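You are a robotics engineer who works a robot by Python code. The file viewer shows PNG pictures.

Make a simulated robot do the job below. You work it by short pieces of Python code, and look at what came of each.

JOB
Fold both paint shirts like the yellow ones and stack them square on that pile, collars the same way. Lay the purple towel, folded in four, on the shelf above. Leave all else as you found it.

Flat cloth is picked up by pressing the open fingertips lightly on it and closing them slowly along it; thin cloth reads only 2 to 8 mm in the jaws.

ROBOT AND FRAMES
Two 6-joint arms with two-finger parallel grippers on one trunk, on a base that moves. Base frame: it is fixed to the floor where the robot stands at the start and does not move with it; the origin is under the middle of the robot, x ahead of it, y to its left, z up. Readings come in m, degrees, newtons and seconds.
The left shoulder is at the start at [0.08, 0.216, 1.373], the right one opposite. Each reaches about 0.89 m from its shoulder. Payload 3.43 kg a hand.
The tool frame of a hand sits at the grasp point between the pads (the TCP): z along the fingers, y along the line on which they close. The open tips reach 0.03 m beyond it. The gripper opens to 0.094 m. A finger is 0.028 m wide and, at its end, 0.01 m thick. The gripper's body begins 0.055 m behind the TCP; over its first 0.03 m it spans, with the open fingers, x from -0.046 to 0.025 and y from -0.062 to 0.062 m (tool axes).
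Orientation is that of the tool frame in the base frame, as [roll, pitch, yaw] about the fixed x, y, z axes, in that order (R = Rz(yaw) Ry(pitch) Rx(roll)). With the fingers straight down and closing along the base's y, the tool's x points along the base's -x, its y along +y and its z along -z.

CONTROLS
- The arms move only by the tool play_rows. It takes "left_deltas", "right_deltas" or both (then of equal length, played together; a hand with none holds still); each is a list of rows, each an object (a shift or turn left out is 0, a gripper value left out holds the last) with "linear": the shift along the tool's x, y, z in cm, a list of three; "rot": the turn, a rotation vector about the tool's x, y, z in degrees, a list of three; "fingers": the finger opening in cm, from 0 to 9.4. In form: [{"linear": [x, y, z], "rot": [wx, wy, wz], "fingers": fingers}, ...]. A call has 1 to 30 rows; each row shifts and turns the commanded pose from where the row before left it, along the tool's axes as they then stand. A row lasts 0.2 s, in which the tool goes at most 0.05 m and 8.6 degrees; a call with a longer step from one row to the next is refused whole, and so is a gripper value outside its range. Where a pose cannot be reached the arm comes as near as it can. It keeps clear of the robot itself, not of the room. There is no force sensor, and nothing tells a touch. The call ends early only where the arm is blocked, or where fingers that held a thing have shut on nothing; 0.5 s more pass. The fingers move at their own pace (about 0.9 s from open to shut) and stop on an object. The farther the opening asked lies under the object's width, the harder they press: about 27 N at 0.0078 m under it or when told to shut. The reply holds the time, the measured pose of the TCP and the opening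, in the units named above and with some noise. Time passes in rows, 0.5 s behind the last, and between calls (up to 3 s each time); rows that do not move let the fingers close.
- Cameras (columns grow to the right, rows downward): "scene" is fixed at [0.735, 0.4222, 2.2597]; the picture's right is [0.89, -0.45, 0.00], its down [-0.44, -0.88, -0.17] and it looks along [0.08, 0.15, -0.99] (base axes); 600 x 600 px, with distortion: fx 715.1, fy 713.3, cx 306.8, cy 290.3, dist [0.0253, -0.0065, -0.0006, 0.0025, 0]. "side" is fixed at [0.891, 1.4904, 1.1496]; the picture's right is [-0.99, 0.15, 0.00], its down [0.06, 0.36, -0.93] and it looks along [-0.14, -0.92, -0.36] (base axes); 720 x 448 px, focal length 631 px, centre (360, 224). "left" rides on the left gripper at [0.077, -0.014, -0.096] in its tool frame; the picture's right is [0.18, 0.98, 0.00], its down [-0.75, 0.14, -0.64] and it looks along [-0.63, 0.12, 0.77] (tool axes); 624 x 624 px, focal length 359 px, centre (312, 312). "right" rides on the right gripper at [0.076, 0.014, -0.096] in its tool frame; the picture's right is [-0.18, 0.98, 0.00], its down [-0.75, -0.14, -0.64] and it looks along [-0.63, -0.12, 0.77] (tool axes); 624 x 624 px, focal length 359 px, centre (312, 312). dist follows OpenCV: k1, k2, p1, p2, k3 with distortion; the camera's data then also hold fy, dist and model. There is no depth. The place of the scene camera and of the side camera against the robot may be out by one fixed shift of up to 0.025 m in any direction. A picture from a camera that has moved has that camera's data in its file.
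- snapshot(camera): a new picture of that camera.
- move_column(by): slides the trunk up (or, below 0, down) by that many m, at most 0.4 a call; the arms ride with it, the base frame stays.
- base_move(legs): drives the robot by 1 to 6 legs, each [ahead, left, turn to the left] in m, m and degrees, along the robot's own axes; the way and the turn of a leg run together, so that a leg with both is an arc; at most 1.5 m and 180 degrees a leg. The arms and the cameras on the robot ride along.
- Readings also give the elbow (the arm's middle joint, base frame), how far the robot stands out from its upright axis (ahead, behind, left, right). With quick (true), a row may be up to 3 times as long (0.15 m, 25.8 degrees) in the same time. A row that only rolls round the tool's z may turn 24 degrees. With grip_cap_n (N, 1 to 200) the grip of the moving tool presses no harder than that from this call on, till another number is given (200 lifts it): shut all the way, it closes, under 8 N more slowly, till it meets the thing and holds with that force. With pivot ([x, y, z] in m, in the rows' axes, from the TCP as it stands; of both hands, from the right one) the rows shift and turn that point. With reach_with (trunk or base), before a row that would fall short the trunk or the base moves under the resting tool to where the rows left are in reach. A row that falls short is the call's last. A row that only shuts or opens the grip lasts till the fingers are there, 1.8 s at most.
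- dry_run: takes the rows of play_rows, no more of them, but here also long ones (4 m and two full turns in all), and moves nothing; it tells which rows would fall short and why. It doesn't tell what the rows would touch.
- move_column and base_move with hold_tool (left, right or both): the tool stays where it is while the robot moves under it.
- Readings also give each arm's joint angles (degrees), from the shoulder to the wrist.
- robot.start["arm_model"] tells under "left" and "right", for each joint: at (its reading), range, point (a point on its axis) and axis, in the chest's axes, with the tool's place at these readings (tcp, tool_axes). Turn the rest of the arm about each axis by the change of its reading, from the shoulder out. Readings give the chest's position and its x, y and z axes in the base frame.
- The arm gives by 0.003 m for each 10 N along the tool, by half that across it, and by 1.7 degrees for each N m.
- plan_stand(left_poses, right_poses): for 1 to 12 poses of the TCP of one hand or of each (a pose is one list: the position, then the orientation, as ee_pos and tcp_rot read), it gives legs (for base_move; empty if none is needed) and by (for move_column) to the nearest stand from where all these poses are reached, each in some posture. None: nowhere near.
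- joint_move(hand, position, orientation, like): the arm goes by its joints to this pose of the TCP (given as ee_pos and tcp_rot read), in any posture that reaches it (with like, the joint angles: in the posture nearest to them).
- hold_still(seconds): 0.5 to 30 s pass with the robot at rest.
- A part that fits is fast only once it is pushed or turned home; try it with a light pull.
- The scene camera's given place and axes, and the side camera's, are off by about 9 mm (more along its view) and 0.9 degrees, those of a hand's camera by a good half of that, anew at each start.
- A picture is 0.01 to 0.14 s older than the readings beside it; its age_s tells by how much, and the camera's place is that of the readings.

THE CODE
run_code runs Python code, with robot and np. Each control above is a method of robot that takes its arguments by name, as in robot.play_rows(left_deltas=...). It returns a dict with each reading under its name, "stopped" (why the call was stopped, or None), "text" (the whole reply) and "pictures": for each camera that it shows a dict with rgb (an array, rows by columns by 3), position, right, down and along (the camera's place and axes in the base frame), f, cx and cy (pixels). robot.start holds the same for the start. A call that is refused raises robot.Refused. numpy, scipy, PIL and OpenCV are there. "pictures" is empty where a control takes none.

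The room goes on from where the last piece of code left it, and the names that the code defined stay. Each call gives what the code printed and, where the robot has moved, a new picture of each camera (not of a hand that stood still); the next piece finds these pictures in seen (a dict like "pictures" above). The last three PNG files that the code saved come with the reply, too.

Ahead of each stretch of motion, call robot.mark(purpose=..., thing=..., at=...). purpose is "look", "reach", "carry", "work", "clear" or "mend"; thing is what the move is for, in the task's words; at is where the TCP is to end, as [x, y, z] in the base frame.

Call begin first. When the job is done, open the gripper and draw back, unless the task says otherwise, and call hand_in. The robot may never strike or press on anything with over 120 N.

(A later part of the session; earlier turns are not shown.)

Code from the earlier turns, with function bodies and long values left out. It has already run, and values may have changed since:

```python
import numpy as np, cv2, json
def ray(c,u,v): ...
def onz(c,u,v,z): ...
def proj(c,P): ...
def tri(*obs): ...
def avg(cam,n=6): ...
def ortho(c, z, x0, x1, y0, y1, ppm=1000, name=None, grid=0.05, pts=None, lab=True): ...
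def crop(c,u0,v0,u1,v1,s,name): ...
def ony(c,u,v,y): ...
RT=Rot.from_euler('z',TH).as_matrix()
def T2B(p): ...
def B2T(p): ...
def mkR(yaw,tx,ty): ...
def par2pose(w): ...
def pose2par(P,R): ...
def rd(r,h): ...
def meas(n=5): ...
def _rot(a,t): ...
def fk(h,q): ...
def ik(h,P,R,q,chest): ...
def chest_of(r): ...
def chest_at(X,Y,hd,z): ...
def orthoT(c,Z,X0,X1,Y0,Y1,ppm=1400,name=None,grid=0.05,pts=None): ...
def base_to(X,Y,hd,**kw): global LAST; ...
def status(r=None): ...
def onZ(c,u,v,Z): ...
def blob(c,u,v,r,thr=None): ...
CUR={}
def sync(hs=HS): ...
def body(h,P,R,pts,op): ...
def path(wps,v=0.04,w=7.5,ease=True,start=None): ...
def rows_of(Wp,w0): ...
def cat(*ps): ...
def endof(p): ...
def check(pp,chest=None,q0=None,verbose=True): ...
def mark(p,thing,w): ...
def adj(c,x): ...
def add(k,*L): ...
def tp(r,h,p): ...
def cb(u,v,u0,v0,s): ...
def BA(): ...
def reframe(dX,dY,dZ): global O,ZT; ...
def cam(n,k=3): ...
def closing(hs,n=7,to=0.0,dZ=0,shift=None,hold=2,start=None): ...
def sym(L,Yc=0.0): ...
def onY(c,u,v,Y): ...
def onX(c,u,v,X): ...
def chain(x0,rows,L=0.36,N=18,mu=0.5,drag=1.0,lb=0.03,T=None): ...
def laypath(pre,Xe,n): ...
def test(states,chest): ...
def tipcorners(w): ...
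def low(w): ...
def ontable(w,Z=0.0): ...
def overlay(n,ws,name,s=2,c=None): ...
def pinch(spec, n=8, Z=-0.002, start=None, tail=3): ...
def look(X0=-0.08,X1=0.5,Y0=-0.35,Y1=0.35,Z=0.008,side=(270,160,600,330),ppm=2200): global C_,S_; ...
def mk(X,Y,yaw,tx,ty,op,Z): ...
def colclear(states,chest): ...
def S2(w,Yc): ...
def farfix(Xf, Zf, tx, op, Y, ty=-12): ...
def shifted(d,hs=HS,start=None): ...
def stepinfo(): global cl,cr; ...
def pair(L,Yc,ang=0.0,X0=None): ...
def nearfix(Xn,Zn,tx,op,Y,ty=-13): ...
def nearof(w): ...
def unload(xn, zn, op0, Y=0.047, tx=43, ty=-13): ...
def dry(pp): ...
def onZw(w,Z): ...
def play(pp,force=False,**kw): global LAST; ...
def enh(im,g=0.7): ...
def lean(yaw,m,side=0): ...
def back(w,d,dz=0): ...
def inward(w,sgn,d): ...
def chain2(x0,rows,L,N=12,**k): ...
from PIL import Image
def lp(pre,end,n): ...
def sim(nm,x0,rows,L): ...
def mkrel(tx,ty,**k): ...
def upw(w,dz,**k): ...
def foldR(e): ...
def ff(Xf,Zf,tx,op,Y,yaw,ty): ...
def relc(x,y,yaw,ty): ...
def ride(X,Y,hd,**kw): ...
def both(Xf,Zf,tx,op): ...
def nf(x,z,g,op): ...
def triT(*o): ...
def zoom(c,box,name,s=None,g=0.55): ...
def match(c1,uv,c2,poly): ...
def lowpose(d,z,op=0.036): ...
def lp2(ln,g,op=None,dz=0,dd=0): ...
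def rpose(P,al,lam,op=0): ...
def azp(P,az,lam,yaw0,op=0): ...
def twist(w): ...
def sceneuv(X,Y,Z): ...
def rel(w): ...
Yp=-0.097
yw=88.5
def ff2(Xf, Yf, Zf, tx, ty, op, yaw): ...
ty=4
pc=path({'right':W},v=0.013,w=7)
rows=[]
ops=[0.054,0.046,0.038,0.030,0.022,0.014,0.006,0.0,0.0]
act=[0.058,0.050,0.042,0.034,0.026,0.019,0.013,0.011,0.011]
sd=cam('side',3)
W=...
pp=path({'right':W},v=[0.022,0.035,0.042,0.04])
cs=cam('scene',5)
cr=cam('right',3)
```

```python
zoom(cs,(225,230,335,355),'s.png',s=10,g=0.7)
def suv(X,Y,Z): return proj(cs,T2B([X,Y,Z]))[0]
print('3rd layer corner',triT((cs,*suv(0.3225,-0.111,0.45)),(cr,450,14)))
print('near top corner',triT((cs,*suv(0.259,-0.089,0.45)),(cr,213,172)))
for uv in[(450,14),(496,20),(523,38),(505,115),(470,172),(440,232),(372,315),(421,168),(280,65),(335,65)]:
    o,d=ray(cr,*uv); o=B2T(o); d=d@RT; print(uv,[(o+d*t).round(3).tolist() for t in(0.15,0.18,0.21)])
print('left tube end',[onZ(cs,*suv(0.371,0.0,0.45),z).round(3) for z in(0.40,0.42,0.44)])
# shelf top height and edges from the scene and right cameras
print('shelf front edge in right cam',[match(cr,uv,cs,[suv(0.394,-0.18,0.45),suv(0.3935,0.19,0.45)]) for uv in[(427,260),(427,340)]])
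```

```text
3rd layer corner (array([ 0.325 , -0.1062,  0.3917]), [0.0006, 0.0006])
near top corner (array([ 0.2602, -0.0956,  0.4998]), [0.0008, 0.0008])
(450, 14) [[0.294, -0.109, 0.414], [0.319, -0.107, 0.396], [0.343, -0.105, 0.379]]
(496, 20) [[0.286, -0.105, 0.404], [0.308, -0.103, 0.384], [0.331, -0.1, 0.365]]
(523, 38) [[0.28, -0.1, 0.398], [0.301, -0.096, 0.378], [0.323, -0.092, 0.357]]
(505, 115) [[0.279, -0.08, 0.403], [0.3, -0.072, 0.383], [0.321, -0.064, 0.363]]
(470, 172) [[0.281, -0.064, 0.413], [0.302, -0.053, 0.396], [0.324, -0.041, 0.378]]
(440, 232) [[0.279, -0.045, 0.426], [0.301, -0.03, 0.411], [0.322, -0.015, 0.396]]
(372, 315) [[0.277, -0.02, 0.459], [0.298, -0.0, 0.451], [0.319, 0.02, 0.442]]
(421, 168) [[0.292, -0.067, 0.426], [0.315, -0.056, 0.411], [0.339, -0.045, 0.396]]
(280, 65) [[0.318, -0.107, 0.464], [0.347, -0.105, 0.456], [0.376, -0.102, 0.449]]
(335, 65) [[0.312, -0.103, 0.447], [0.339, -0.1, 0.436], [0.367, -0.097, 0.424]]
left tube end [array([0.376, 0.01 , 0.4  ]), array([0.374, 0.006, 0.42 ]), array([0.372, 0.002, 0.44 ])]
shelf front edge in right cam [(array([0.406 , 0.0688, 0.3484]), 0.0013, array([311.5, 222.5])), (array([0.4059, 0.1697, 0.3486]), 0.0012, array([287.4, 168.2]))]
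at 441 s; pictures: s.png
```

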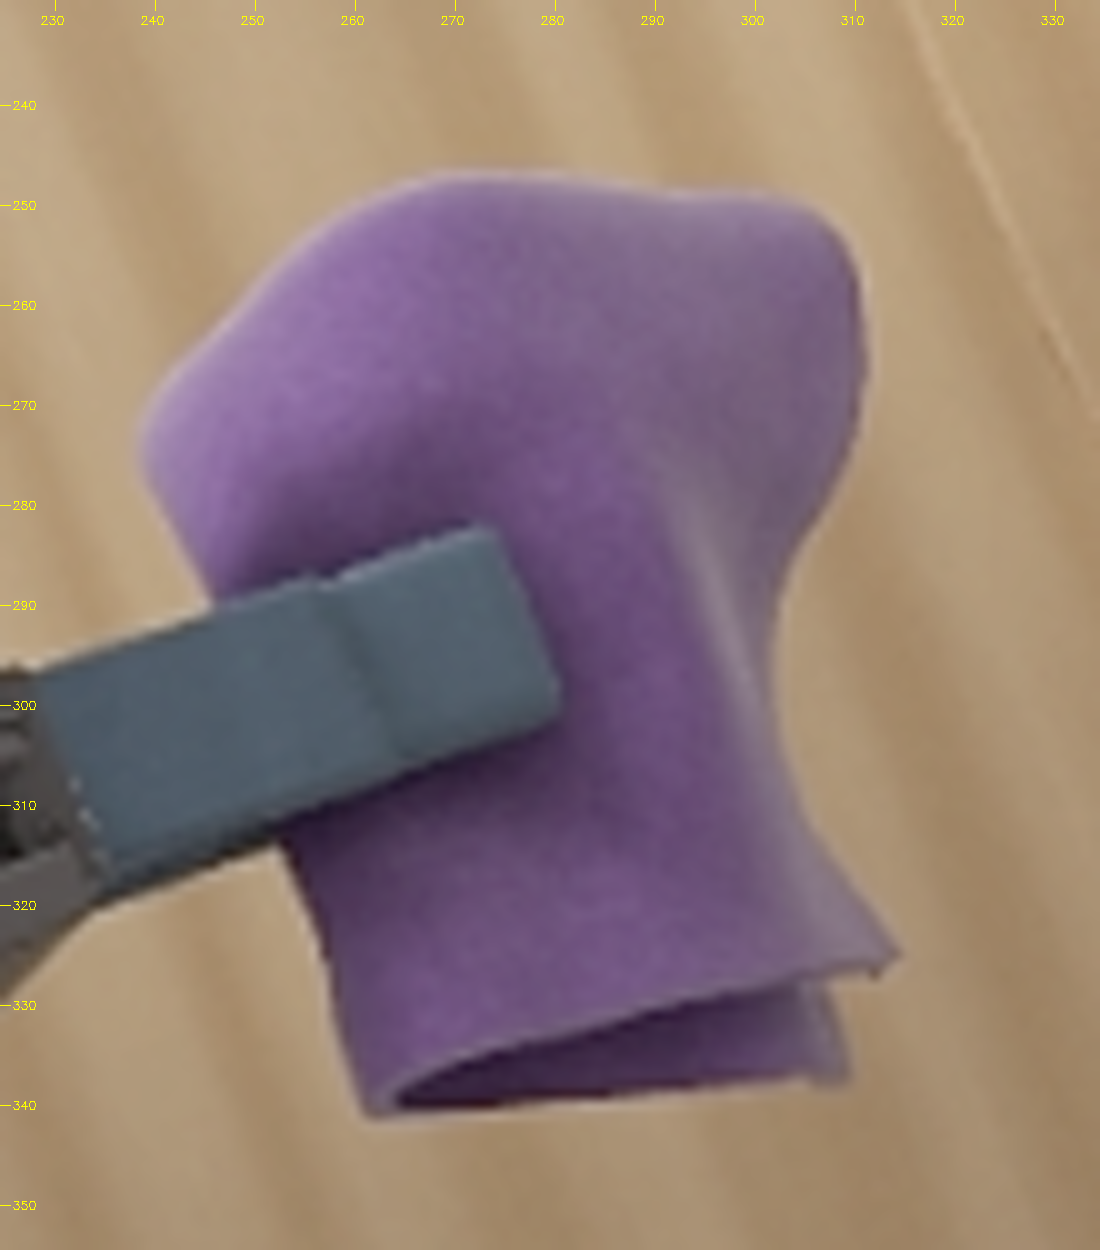

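```python
def sp(X,Y,Z,az,lam): return azp([X,Y,Z],az,lam,yw,0)
W=[sp(0.44,-0.025,0.478,6,70),sp(0.526,-0.012,0.467,12,70),sp(0.537,-0.010,0.453,12,70),sp(0.518,-0.012,0.442,11,69),sp(0.492,-0.015,0.426,8,67)]
W2=[sp(0.466,-0.018,0.400,4,64),sp(0.448,-0.02,0.376,0,62)]
pp=path({'right':W},v=[0.04,0.03,0.012,0.012,0.014]); 
p2=path({'right':W2},v=0.012,start=endof(pp)); check(cat(pp,p2)); print(pp['right'][:,[0,2]].round(3).tolist())
mark('carry','purple towel, folded',[0.465,-0.02,0.373,yw,60,0,0])
play(pp)
cs=cam('scene',5); orthoT(cs,0.38,0.3,0.65,-0.22,0.18,3000,'top.png')
cr=cam('right',3)
zoom(cr,(150,0,550,400),'r.png',s=3,g=0.6)
```

```text
rows 20 ikerr {'left': (np.float64(0.0), 19), 'right': (np.float64(0.0001), 5)} clear {'shelf': (0.012, 'right', 19)}
   right qmin [-25.  44.   0.  41. -23. -83. -84.] qmax [-16.  71.   0. 107.  -5. -43. -69.] maxstep 12.0
[[0.322, 0.476], [0.364, 0.477], [0.403, 0.478], [0.439, 0.478], [0.474, 0.476], [0.507, 0.472], [0.526, 0.467], [0.536, 0.457], [0.534, 0.449], [0.522, 0.444], [0.51, 0.437], [0.498, 0.43], [0.492, 0.426]]
rows 13 ikerr {'left': (np.float64(0.0), 12), 'right': (np.float64(0.0001), 5)} clear {}
   right qmin [-25.  44.   0.  41. -23. -83. -84.] qmax [-16.  71.   0. 107.  -5. -43. -77.] maxstep 12.0
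right at [ 0.4925 -0.0142  0.4263 96.6846 66.6357  9.4762] err mm [0.5 0.8 0.3] [0.2 0.3 0.2] open 0.0113
t 443.9 chest 1.3125
at 444 s; pictures: scene, right, side, top.png, r.png
```

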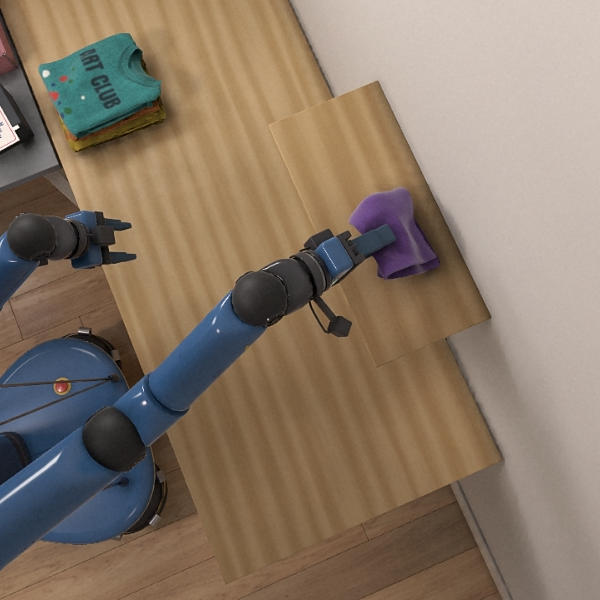

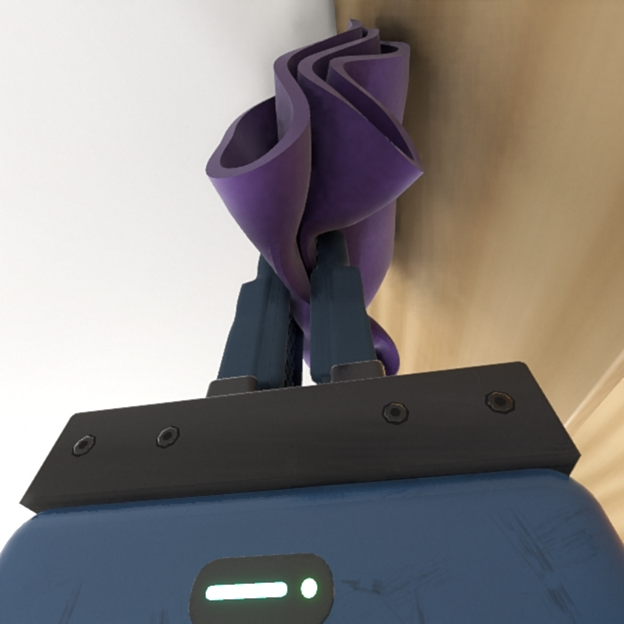

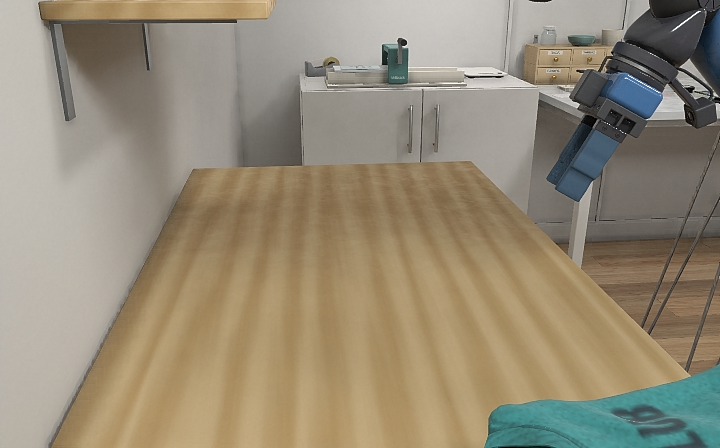

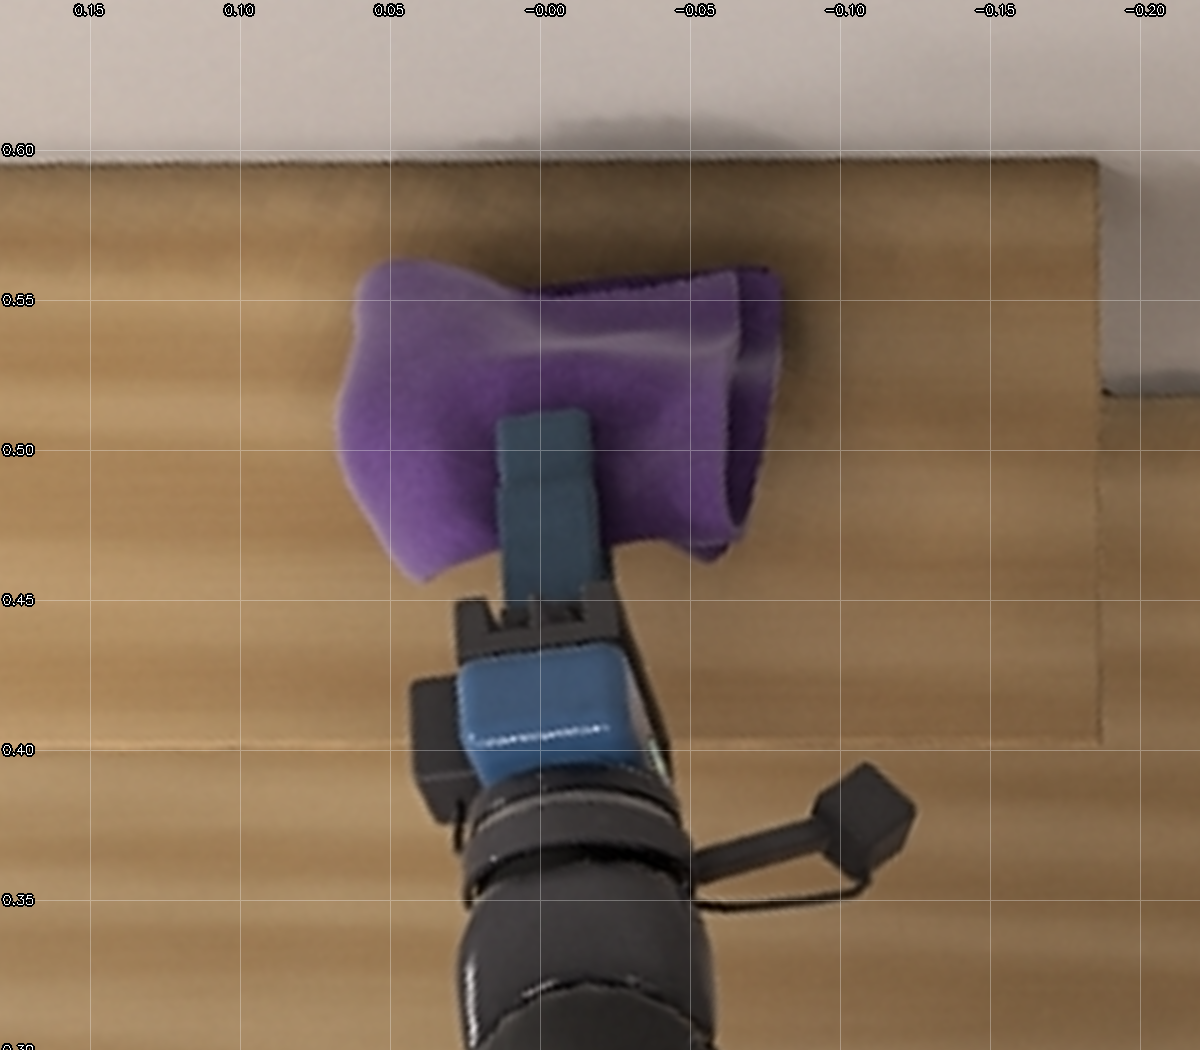

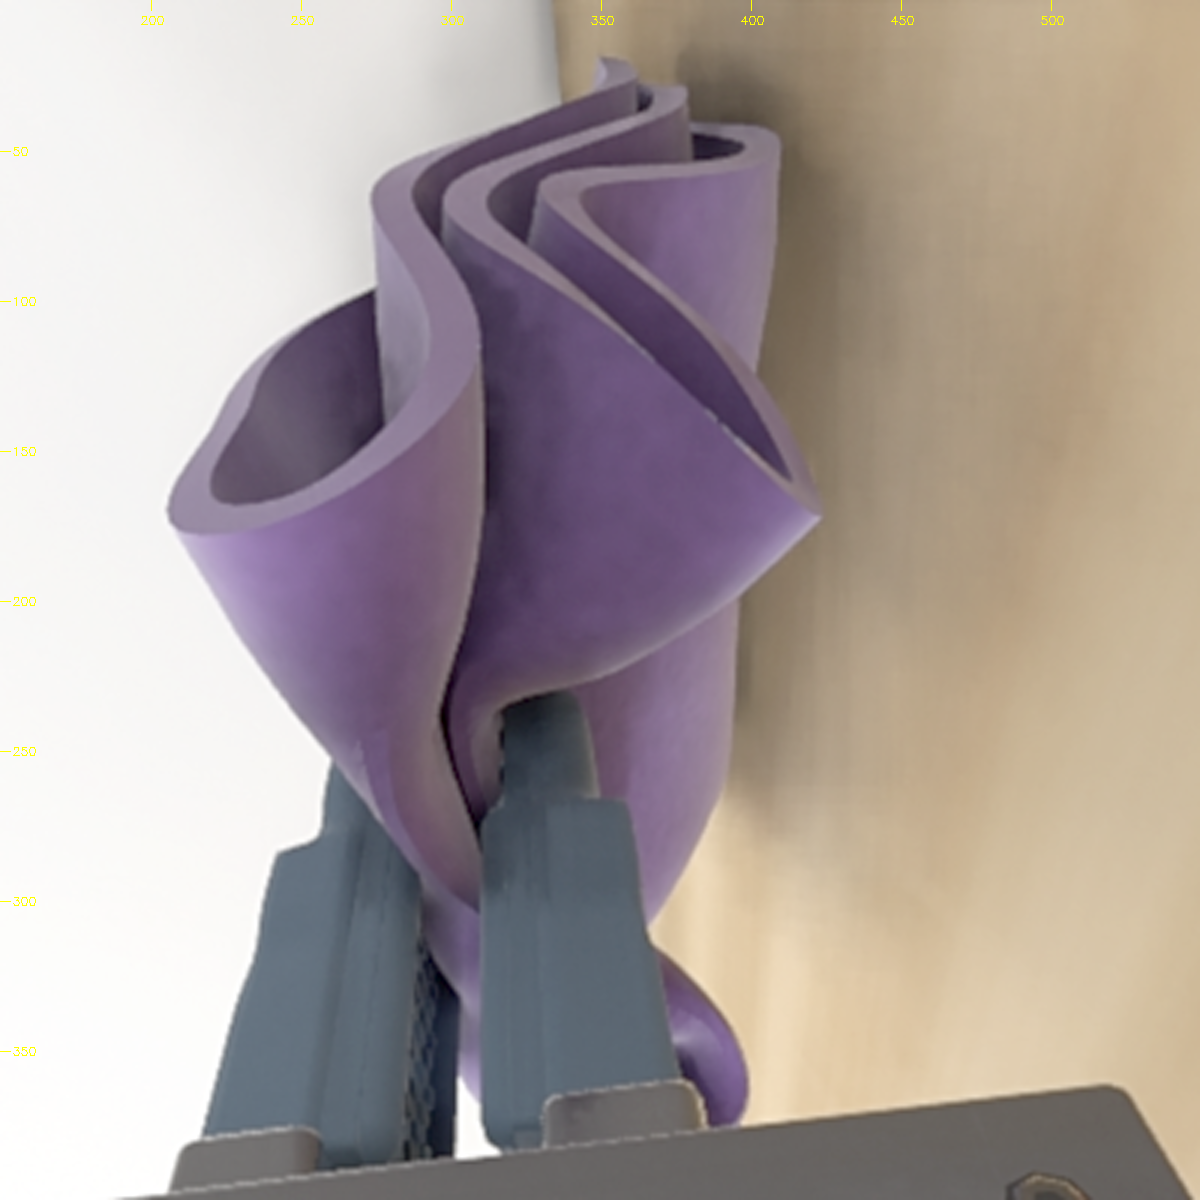

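```python
print('low near corner',triT((cs,*suv(0.463,-0.056,0.38)),(cr,422,171)))
W2=[sp(0.472,-0.017,0.409,4,65),sp(0.459,-0.019,0.391,1,63),sp(0.465,-0.019,0.374,0,62)]
p2=path({'right':W2},v=[0.012,0.011,0.007]); 
play(p2)
cs=cam('scene',5); orthoT(cs,0.37,0.3,0.65,-0.22,0.18,3000,'top.png')
cr=cam('right',3)
zoom(cr,(150,0,550,400),'r.png',s=3,g=0.6)
```

```text
low near corner (array([ 0.46  , -0.058 ,  0.3967]), [0.0004, 0.0004])
rows 8 ikerr {'left': (np.float64(0.0), 7), 'right': (np.float64(0.0002), 0)} clear {'shelf': (0.01, 'right', 7)}
   right qmin [-21.  55.   0.  62. -21. -63. -77.] qmax [-18.  60.   0.  67. -12. -56. -68.] maxstep 2.0
right at [ 0.4659 -0.018   0.3751 88.7021 62.4082  0.3069] err mm [0.9 1.  1.1] [0.2 0.4 0.3] open 0.0113
t 446.1 chest 1.3125
at 446 s; pictures: scene, right, side, top.png, r.png
```

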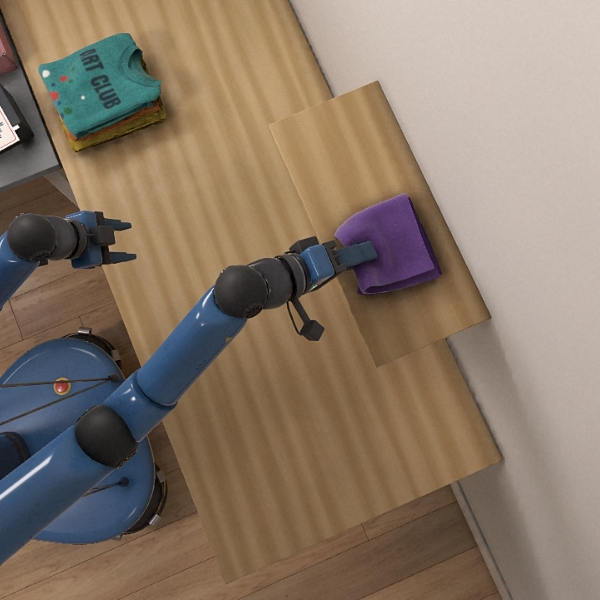

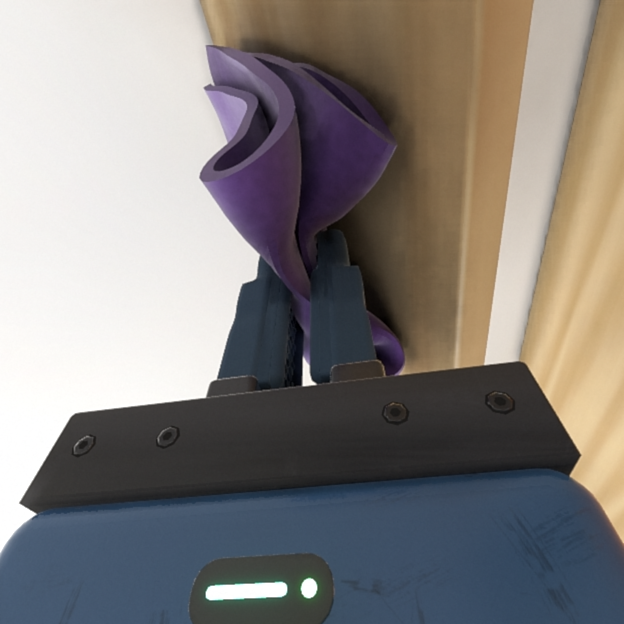

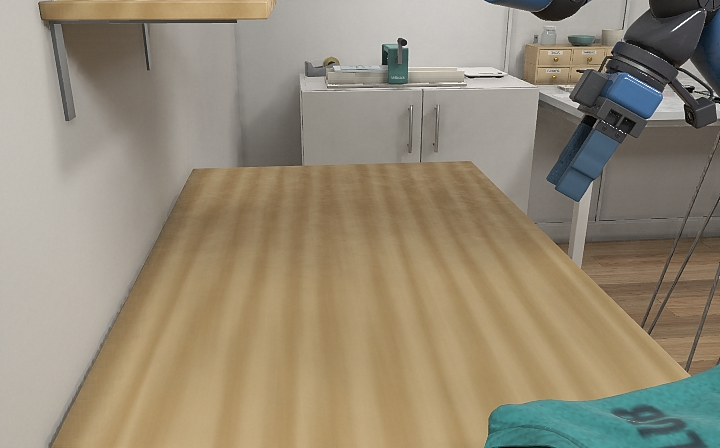

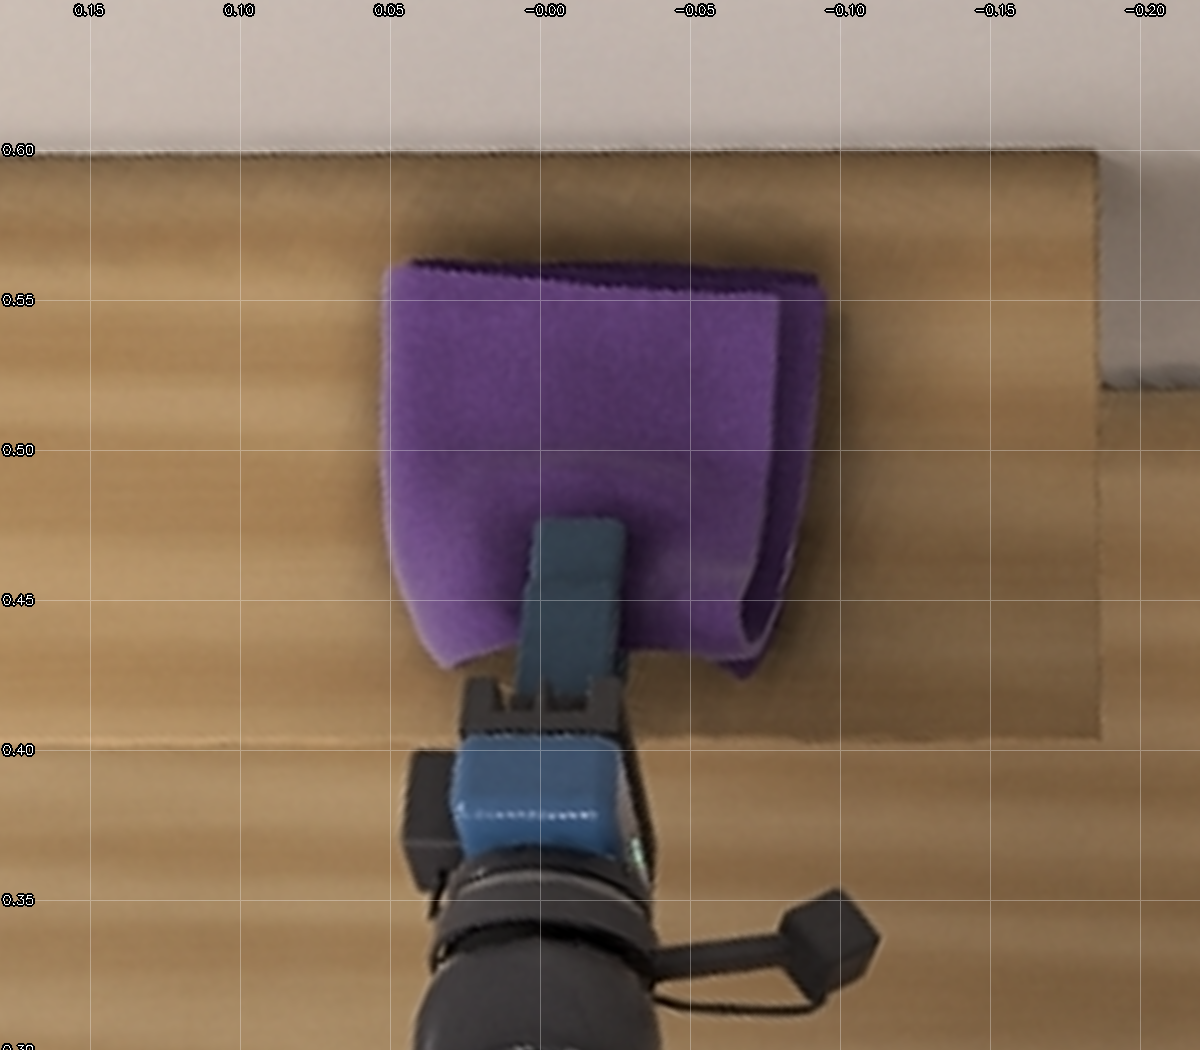

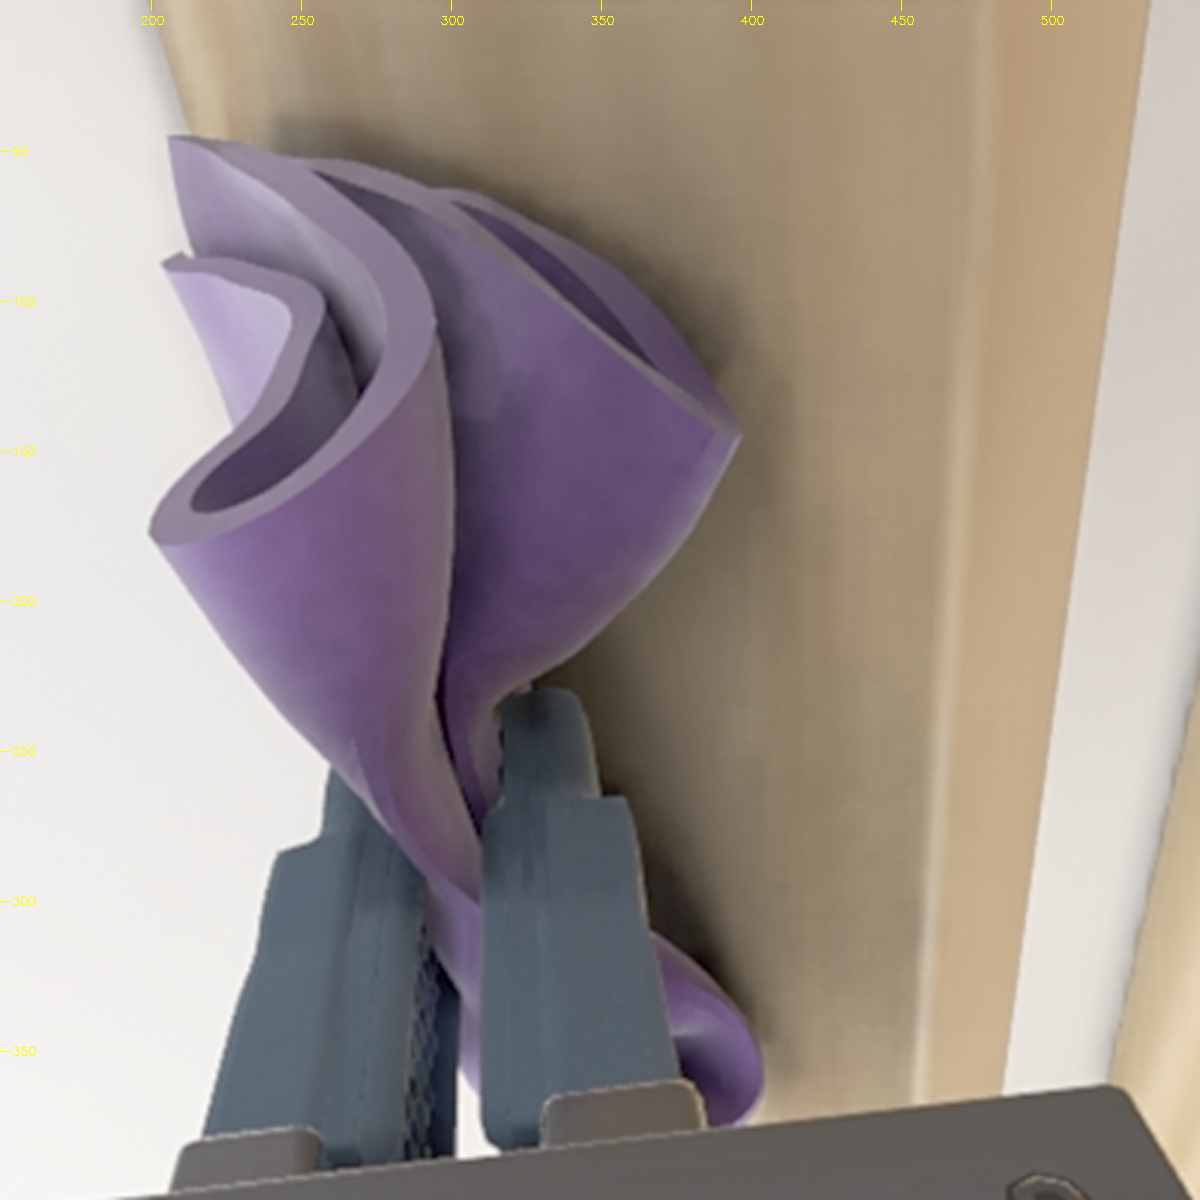

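```python
w0=CUR['right'].copy(); R=RT.T@mkR(*w0[3:6]); up=R[:,1]*np.sign(R[2,1]); rows=[]
for op,lead in((0.018,0.020),(0.028,0.030),(0.038,0.039),(0.044,0.044)):
    x=w0.copy(); x[:3]+=up*(lead-0.0113)/2; x[6]=op; rows.append(x)
A={'right':np.array(rows)}; e=rows[-1]
B=path({'right':[[e[0]-0.022,e[1],e[2]+0.001,yw,62,0,0.044],[e[0]-0.065,e[1],e[2]+0.006,yw,62,0,0.044],[0.36,-0.035,0.415,yw,63,0,0.05],[0.27,-0.10,0.42,yw,65,0,0.06]]},v=[0.008,0.011,0.025,0.04],start=endof(A))
pp=cat(A,B); check(pp)
for x in pp['right'][:11]: t=tipcorners(x); print(x[[0,2,6]].round(3),t[:,2].min().round(4),t[4:,0].max().round(3))
mark('clear','purple towel, folded',pp['right'][-1])
play(pp)
cs=cam('scene',8); orthoT(cs,0.37,0.3,0.65,-0.22,0.18,3000,'top.png')
cr=cam('right',3)
zoom(cr,(150,100,450,400),'r.png',s=4,g=0.6)
```

```text
rows 17 ikerr {'left': (np.float64(0.0), 16), 'right': (np.float64(0.0002), 5)} clear {'shelf': (0.005, 'right', 4)}
   right qmin [-23.  33.   0.  61. -21. -91. -80.] qmax [-20.  58.   0. 121. -18. -61. -68.] maxstep 9.0
[0.467 0.378 0.018] 0.3617 0.463
[0.469 0.382 0.028] 0.3617 0.463
[0.471 0.386 0.038] 0.3612 0.462
[0.473 0.388 0.044] 0.3608 0.462
[0.469 0.388 0.044] 0.3608 0.459
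[0.462 0.389 0.044] 0.3611 0.451
[0.454 0.389 0.044] 0.3616 0.443
[0.445 0.39  0.044] 0.3622 0.434
[0.436 0.391 0.044] 0.363 0.425
[0.425 0.392 0.044] 0.3642 0.415
[0.413 0.394 0.044] 0.3659 0.403
rows 17 ikerr {'left': (np.float64(0.0), 16), 'right': (np.float64(0.0002), 5)} clear {'shelf': (0.005, 'right', 4)}
   right qmin [-23.  33.   0.  61. -21. -91. -80.] qmax [-20.  58.   0. 121. -18. -61. -68.] maxstep 9.0
right at [ 0.2704 -0.0998  0.4203 88.3306 65.0103  0.1089] err mm [0.4 0.2 0.3] [-0.2  0.   0.1] open 0.0584
t 450.0 chest 1.3125
at 450 s; pictures: scene, right, side, top.png, r.png
```

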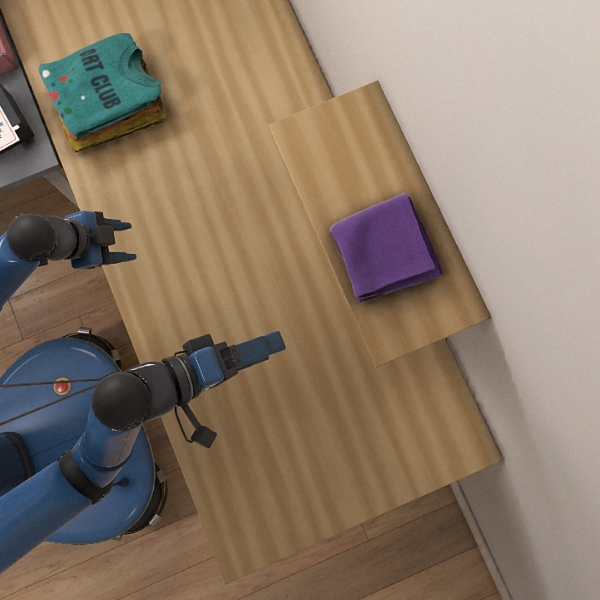

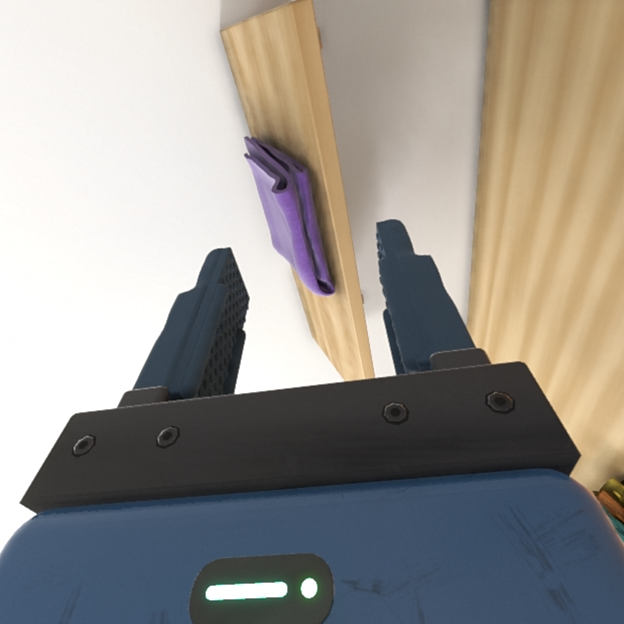

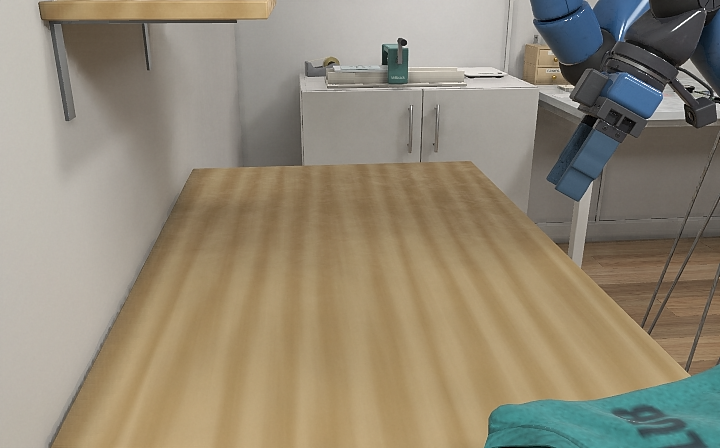

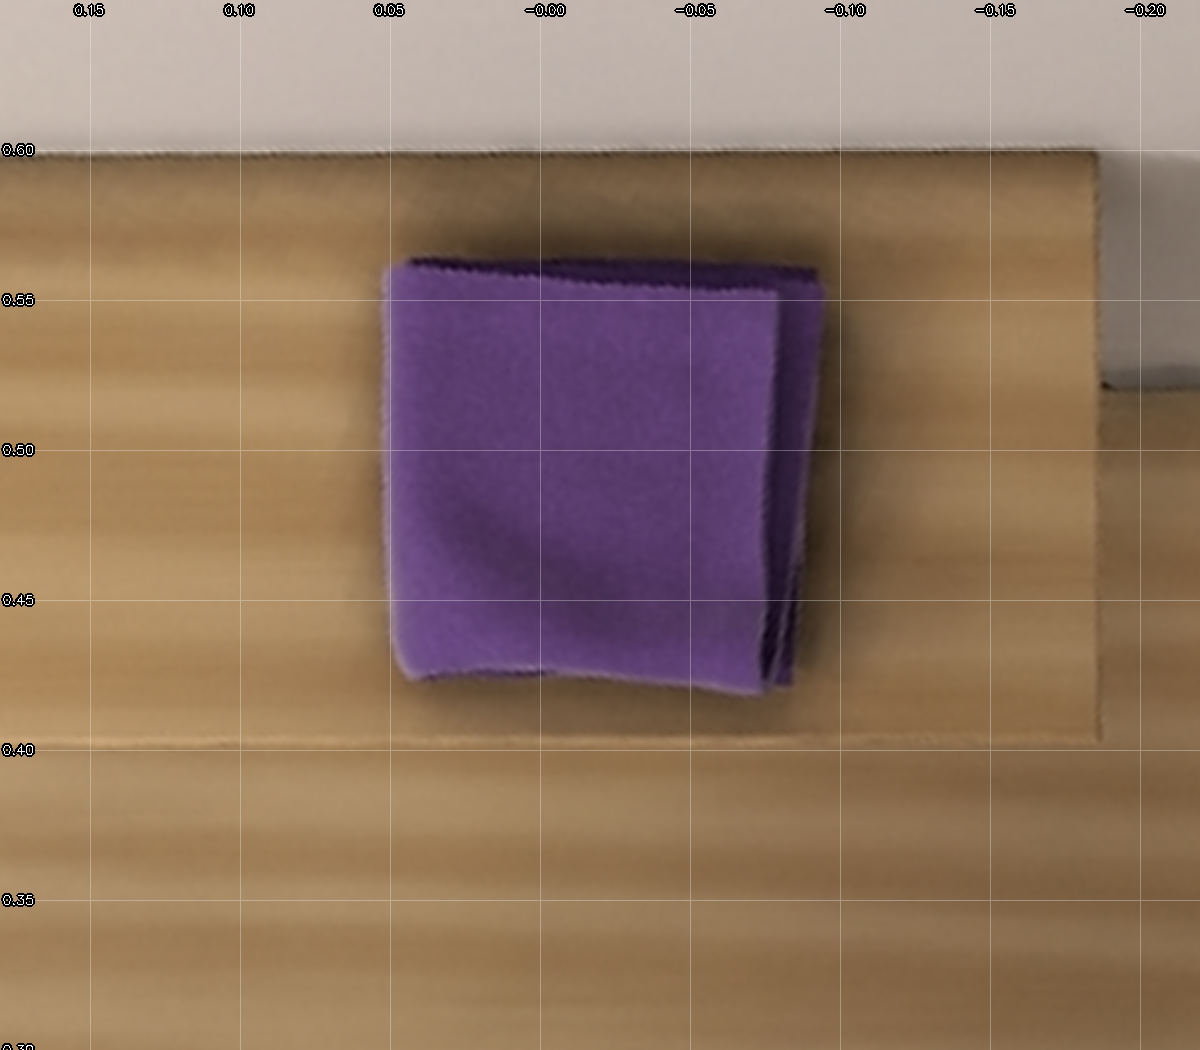

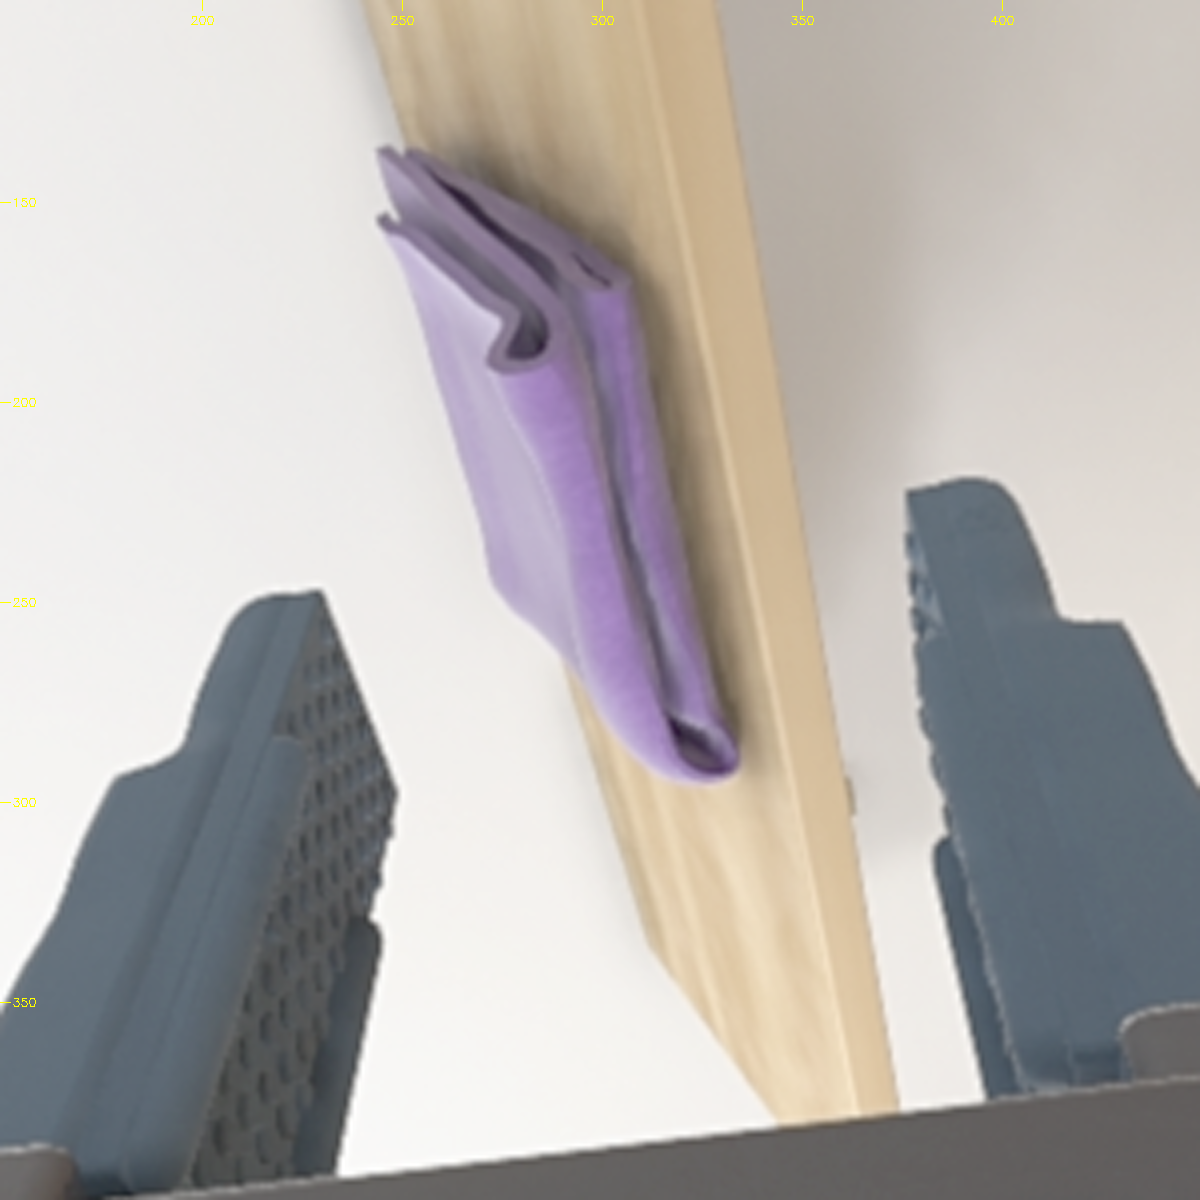

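```python
cs=cam('scene',8); sd=cam('side',4)
orthoT(cs,0.09,-0.03,0.33,0.40,0.76,3000,'top.png')
s0=robot.start['pictures']
Image.fromarray(np.hstack([s0['scene']['rgb'],cs['rgb']]).astype(np.uint8)).save('cmp.png')
Image.fromarray(np.hstack([s0['side']['rgb'],sd['rgb']]).astype(np.uint8)).save('cmp2.png')
status()
```

```text
left [  0.0902   0.2196   0.1498 -14.9917  28.0924  -0.1565] open 0.0487 q [4.8, 0.4, 0.0, 132.0, 2.5, -104.4, -18.6]
right [ 0.2704 -0.0998  0.4203 88.3306 65.0103  0.1089] open 0.0584 q [-19.9, 33.1, 0.0, 121.4, -18.0, -90.7, -79.8]
t 450.0 base T [-0.3972 -0.0221] 0.15 chest z 1.3125 stopped None
at 450 s; pictures: top.png, cmp.png, cmp2.png
```

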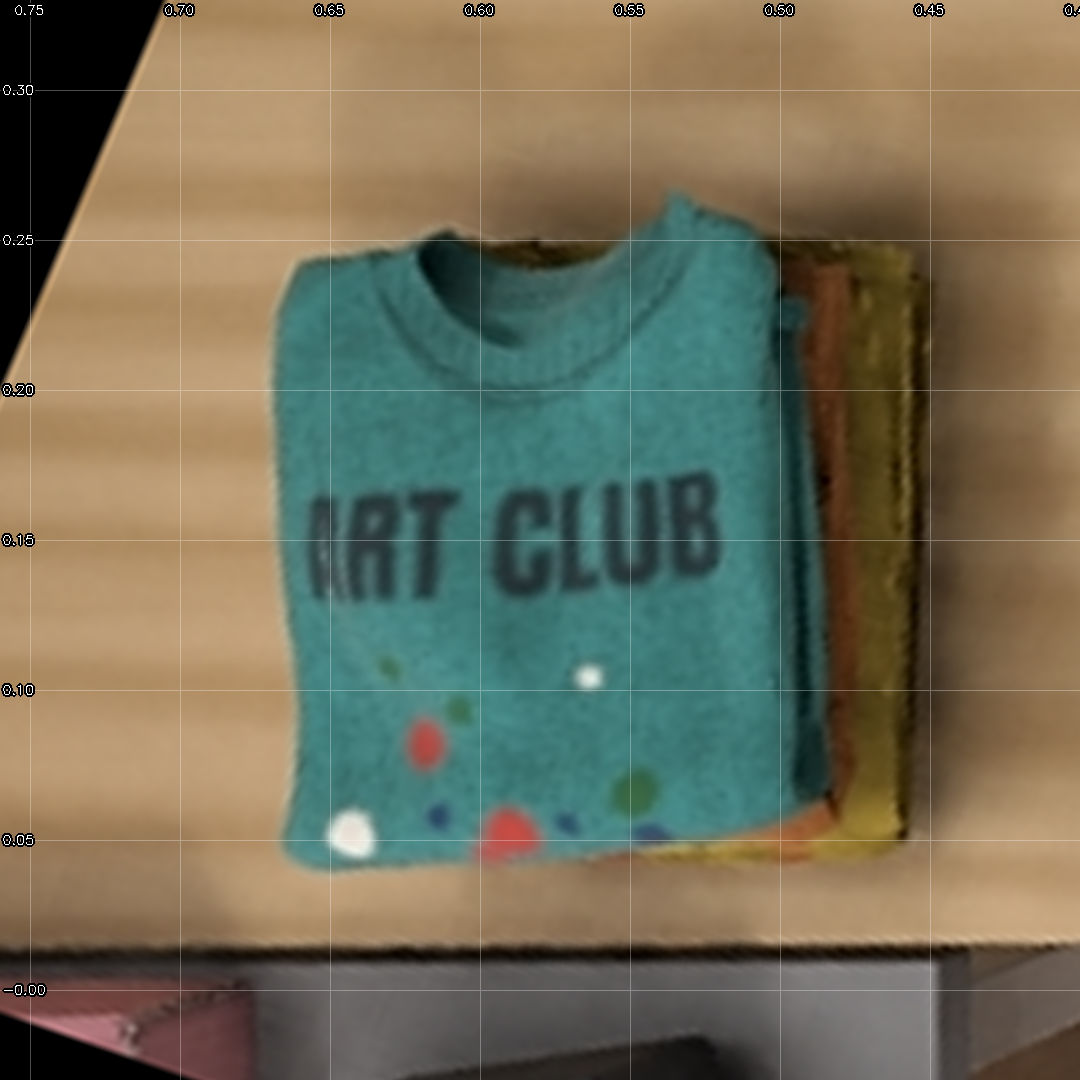

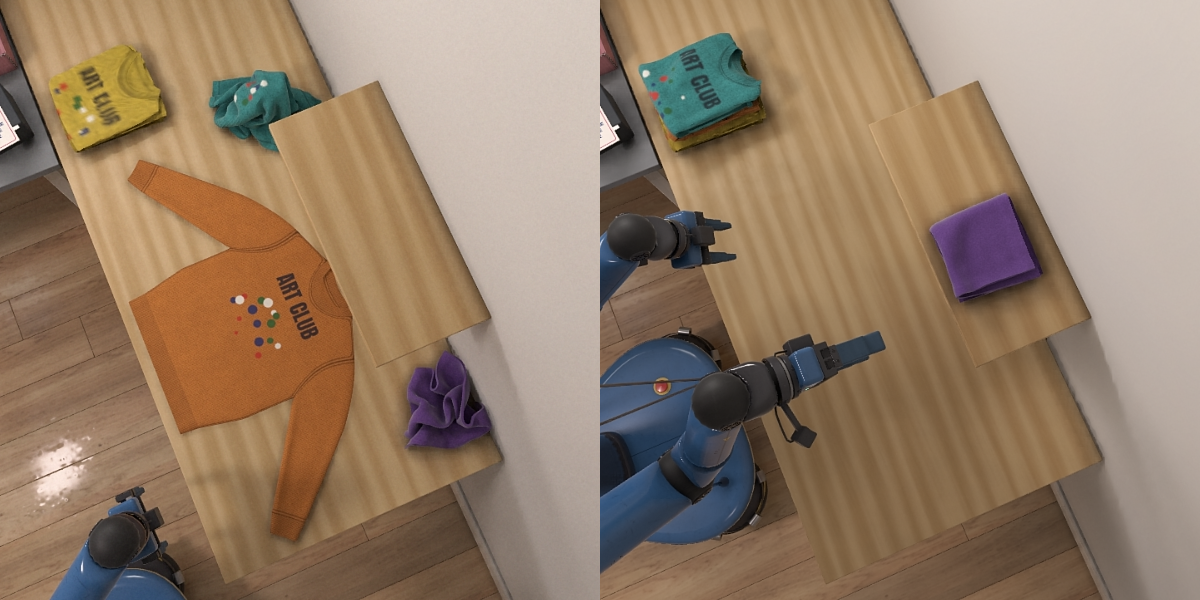

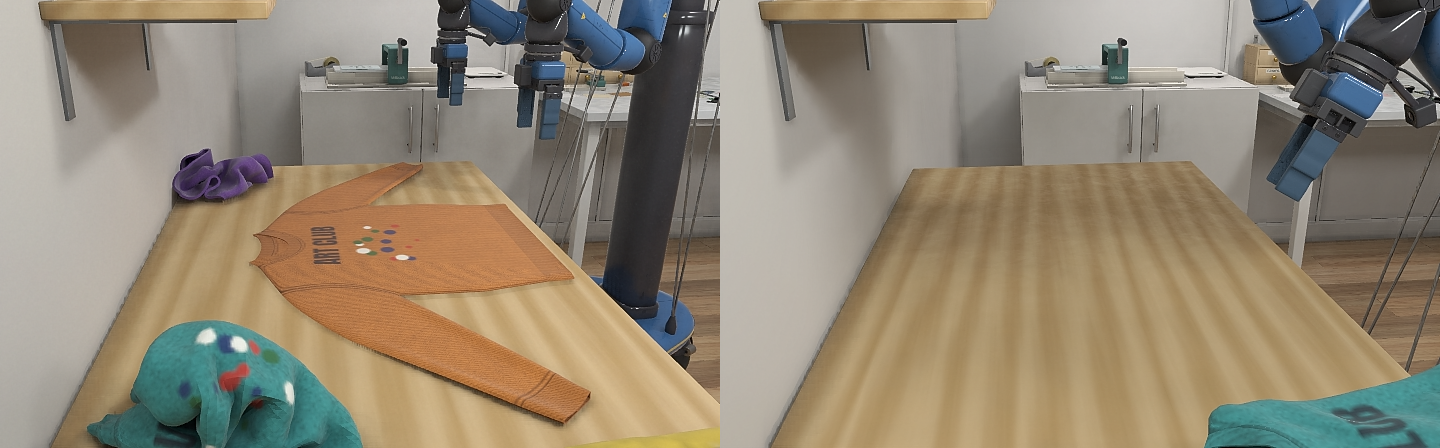

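Request:
hand_in()

```text
Handed in.
```

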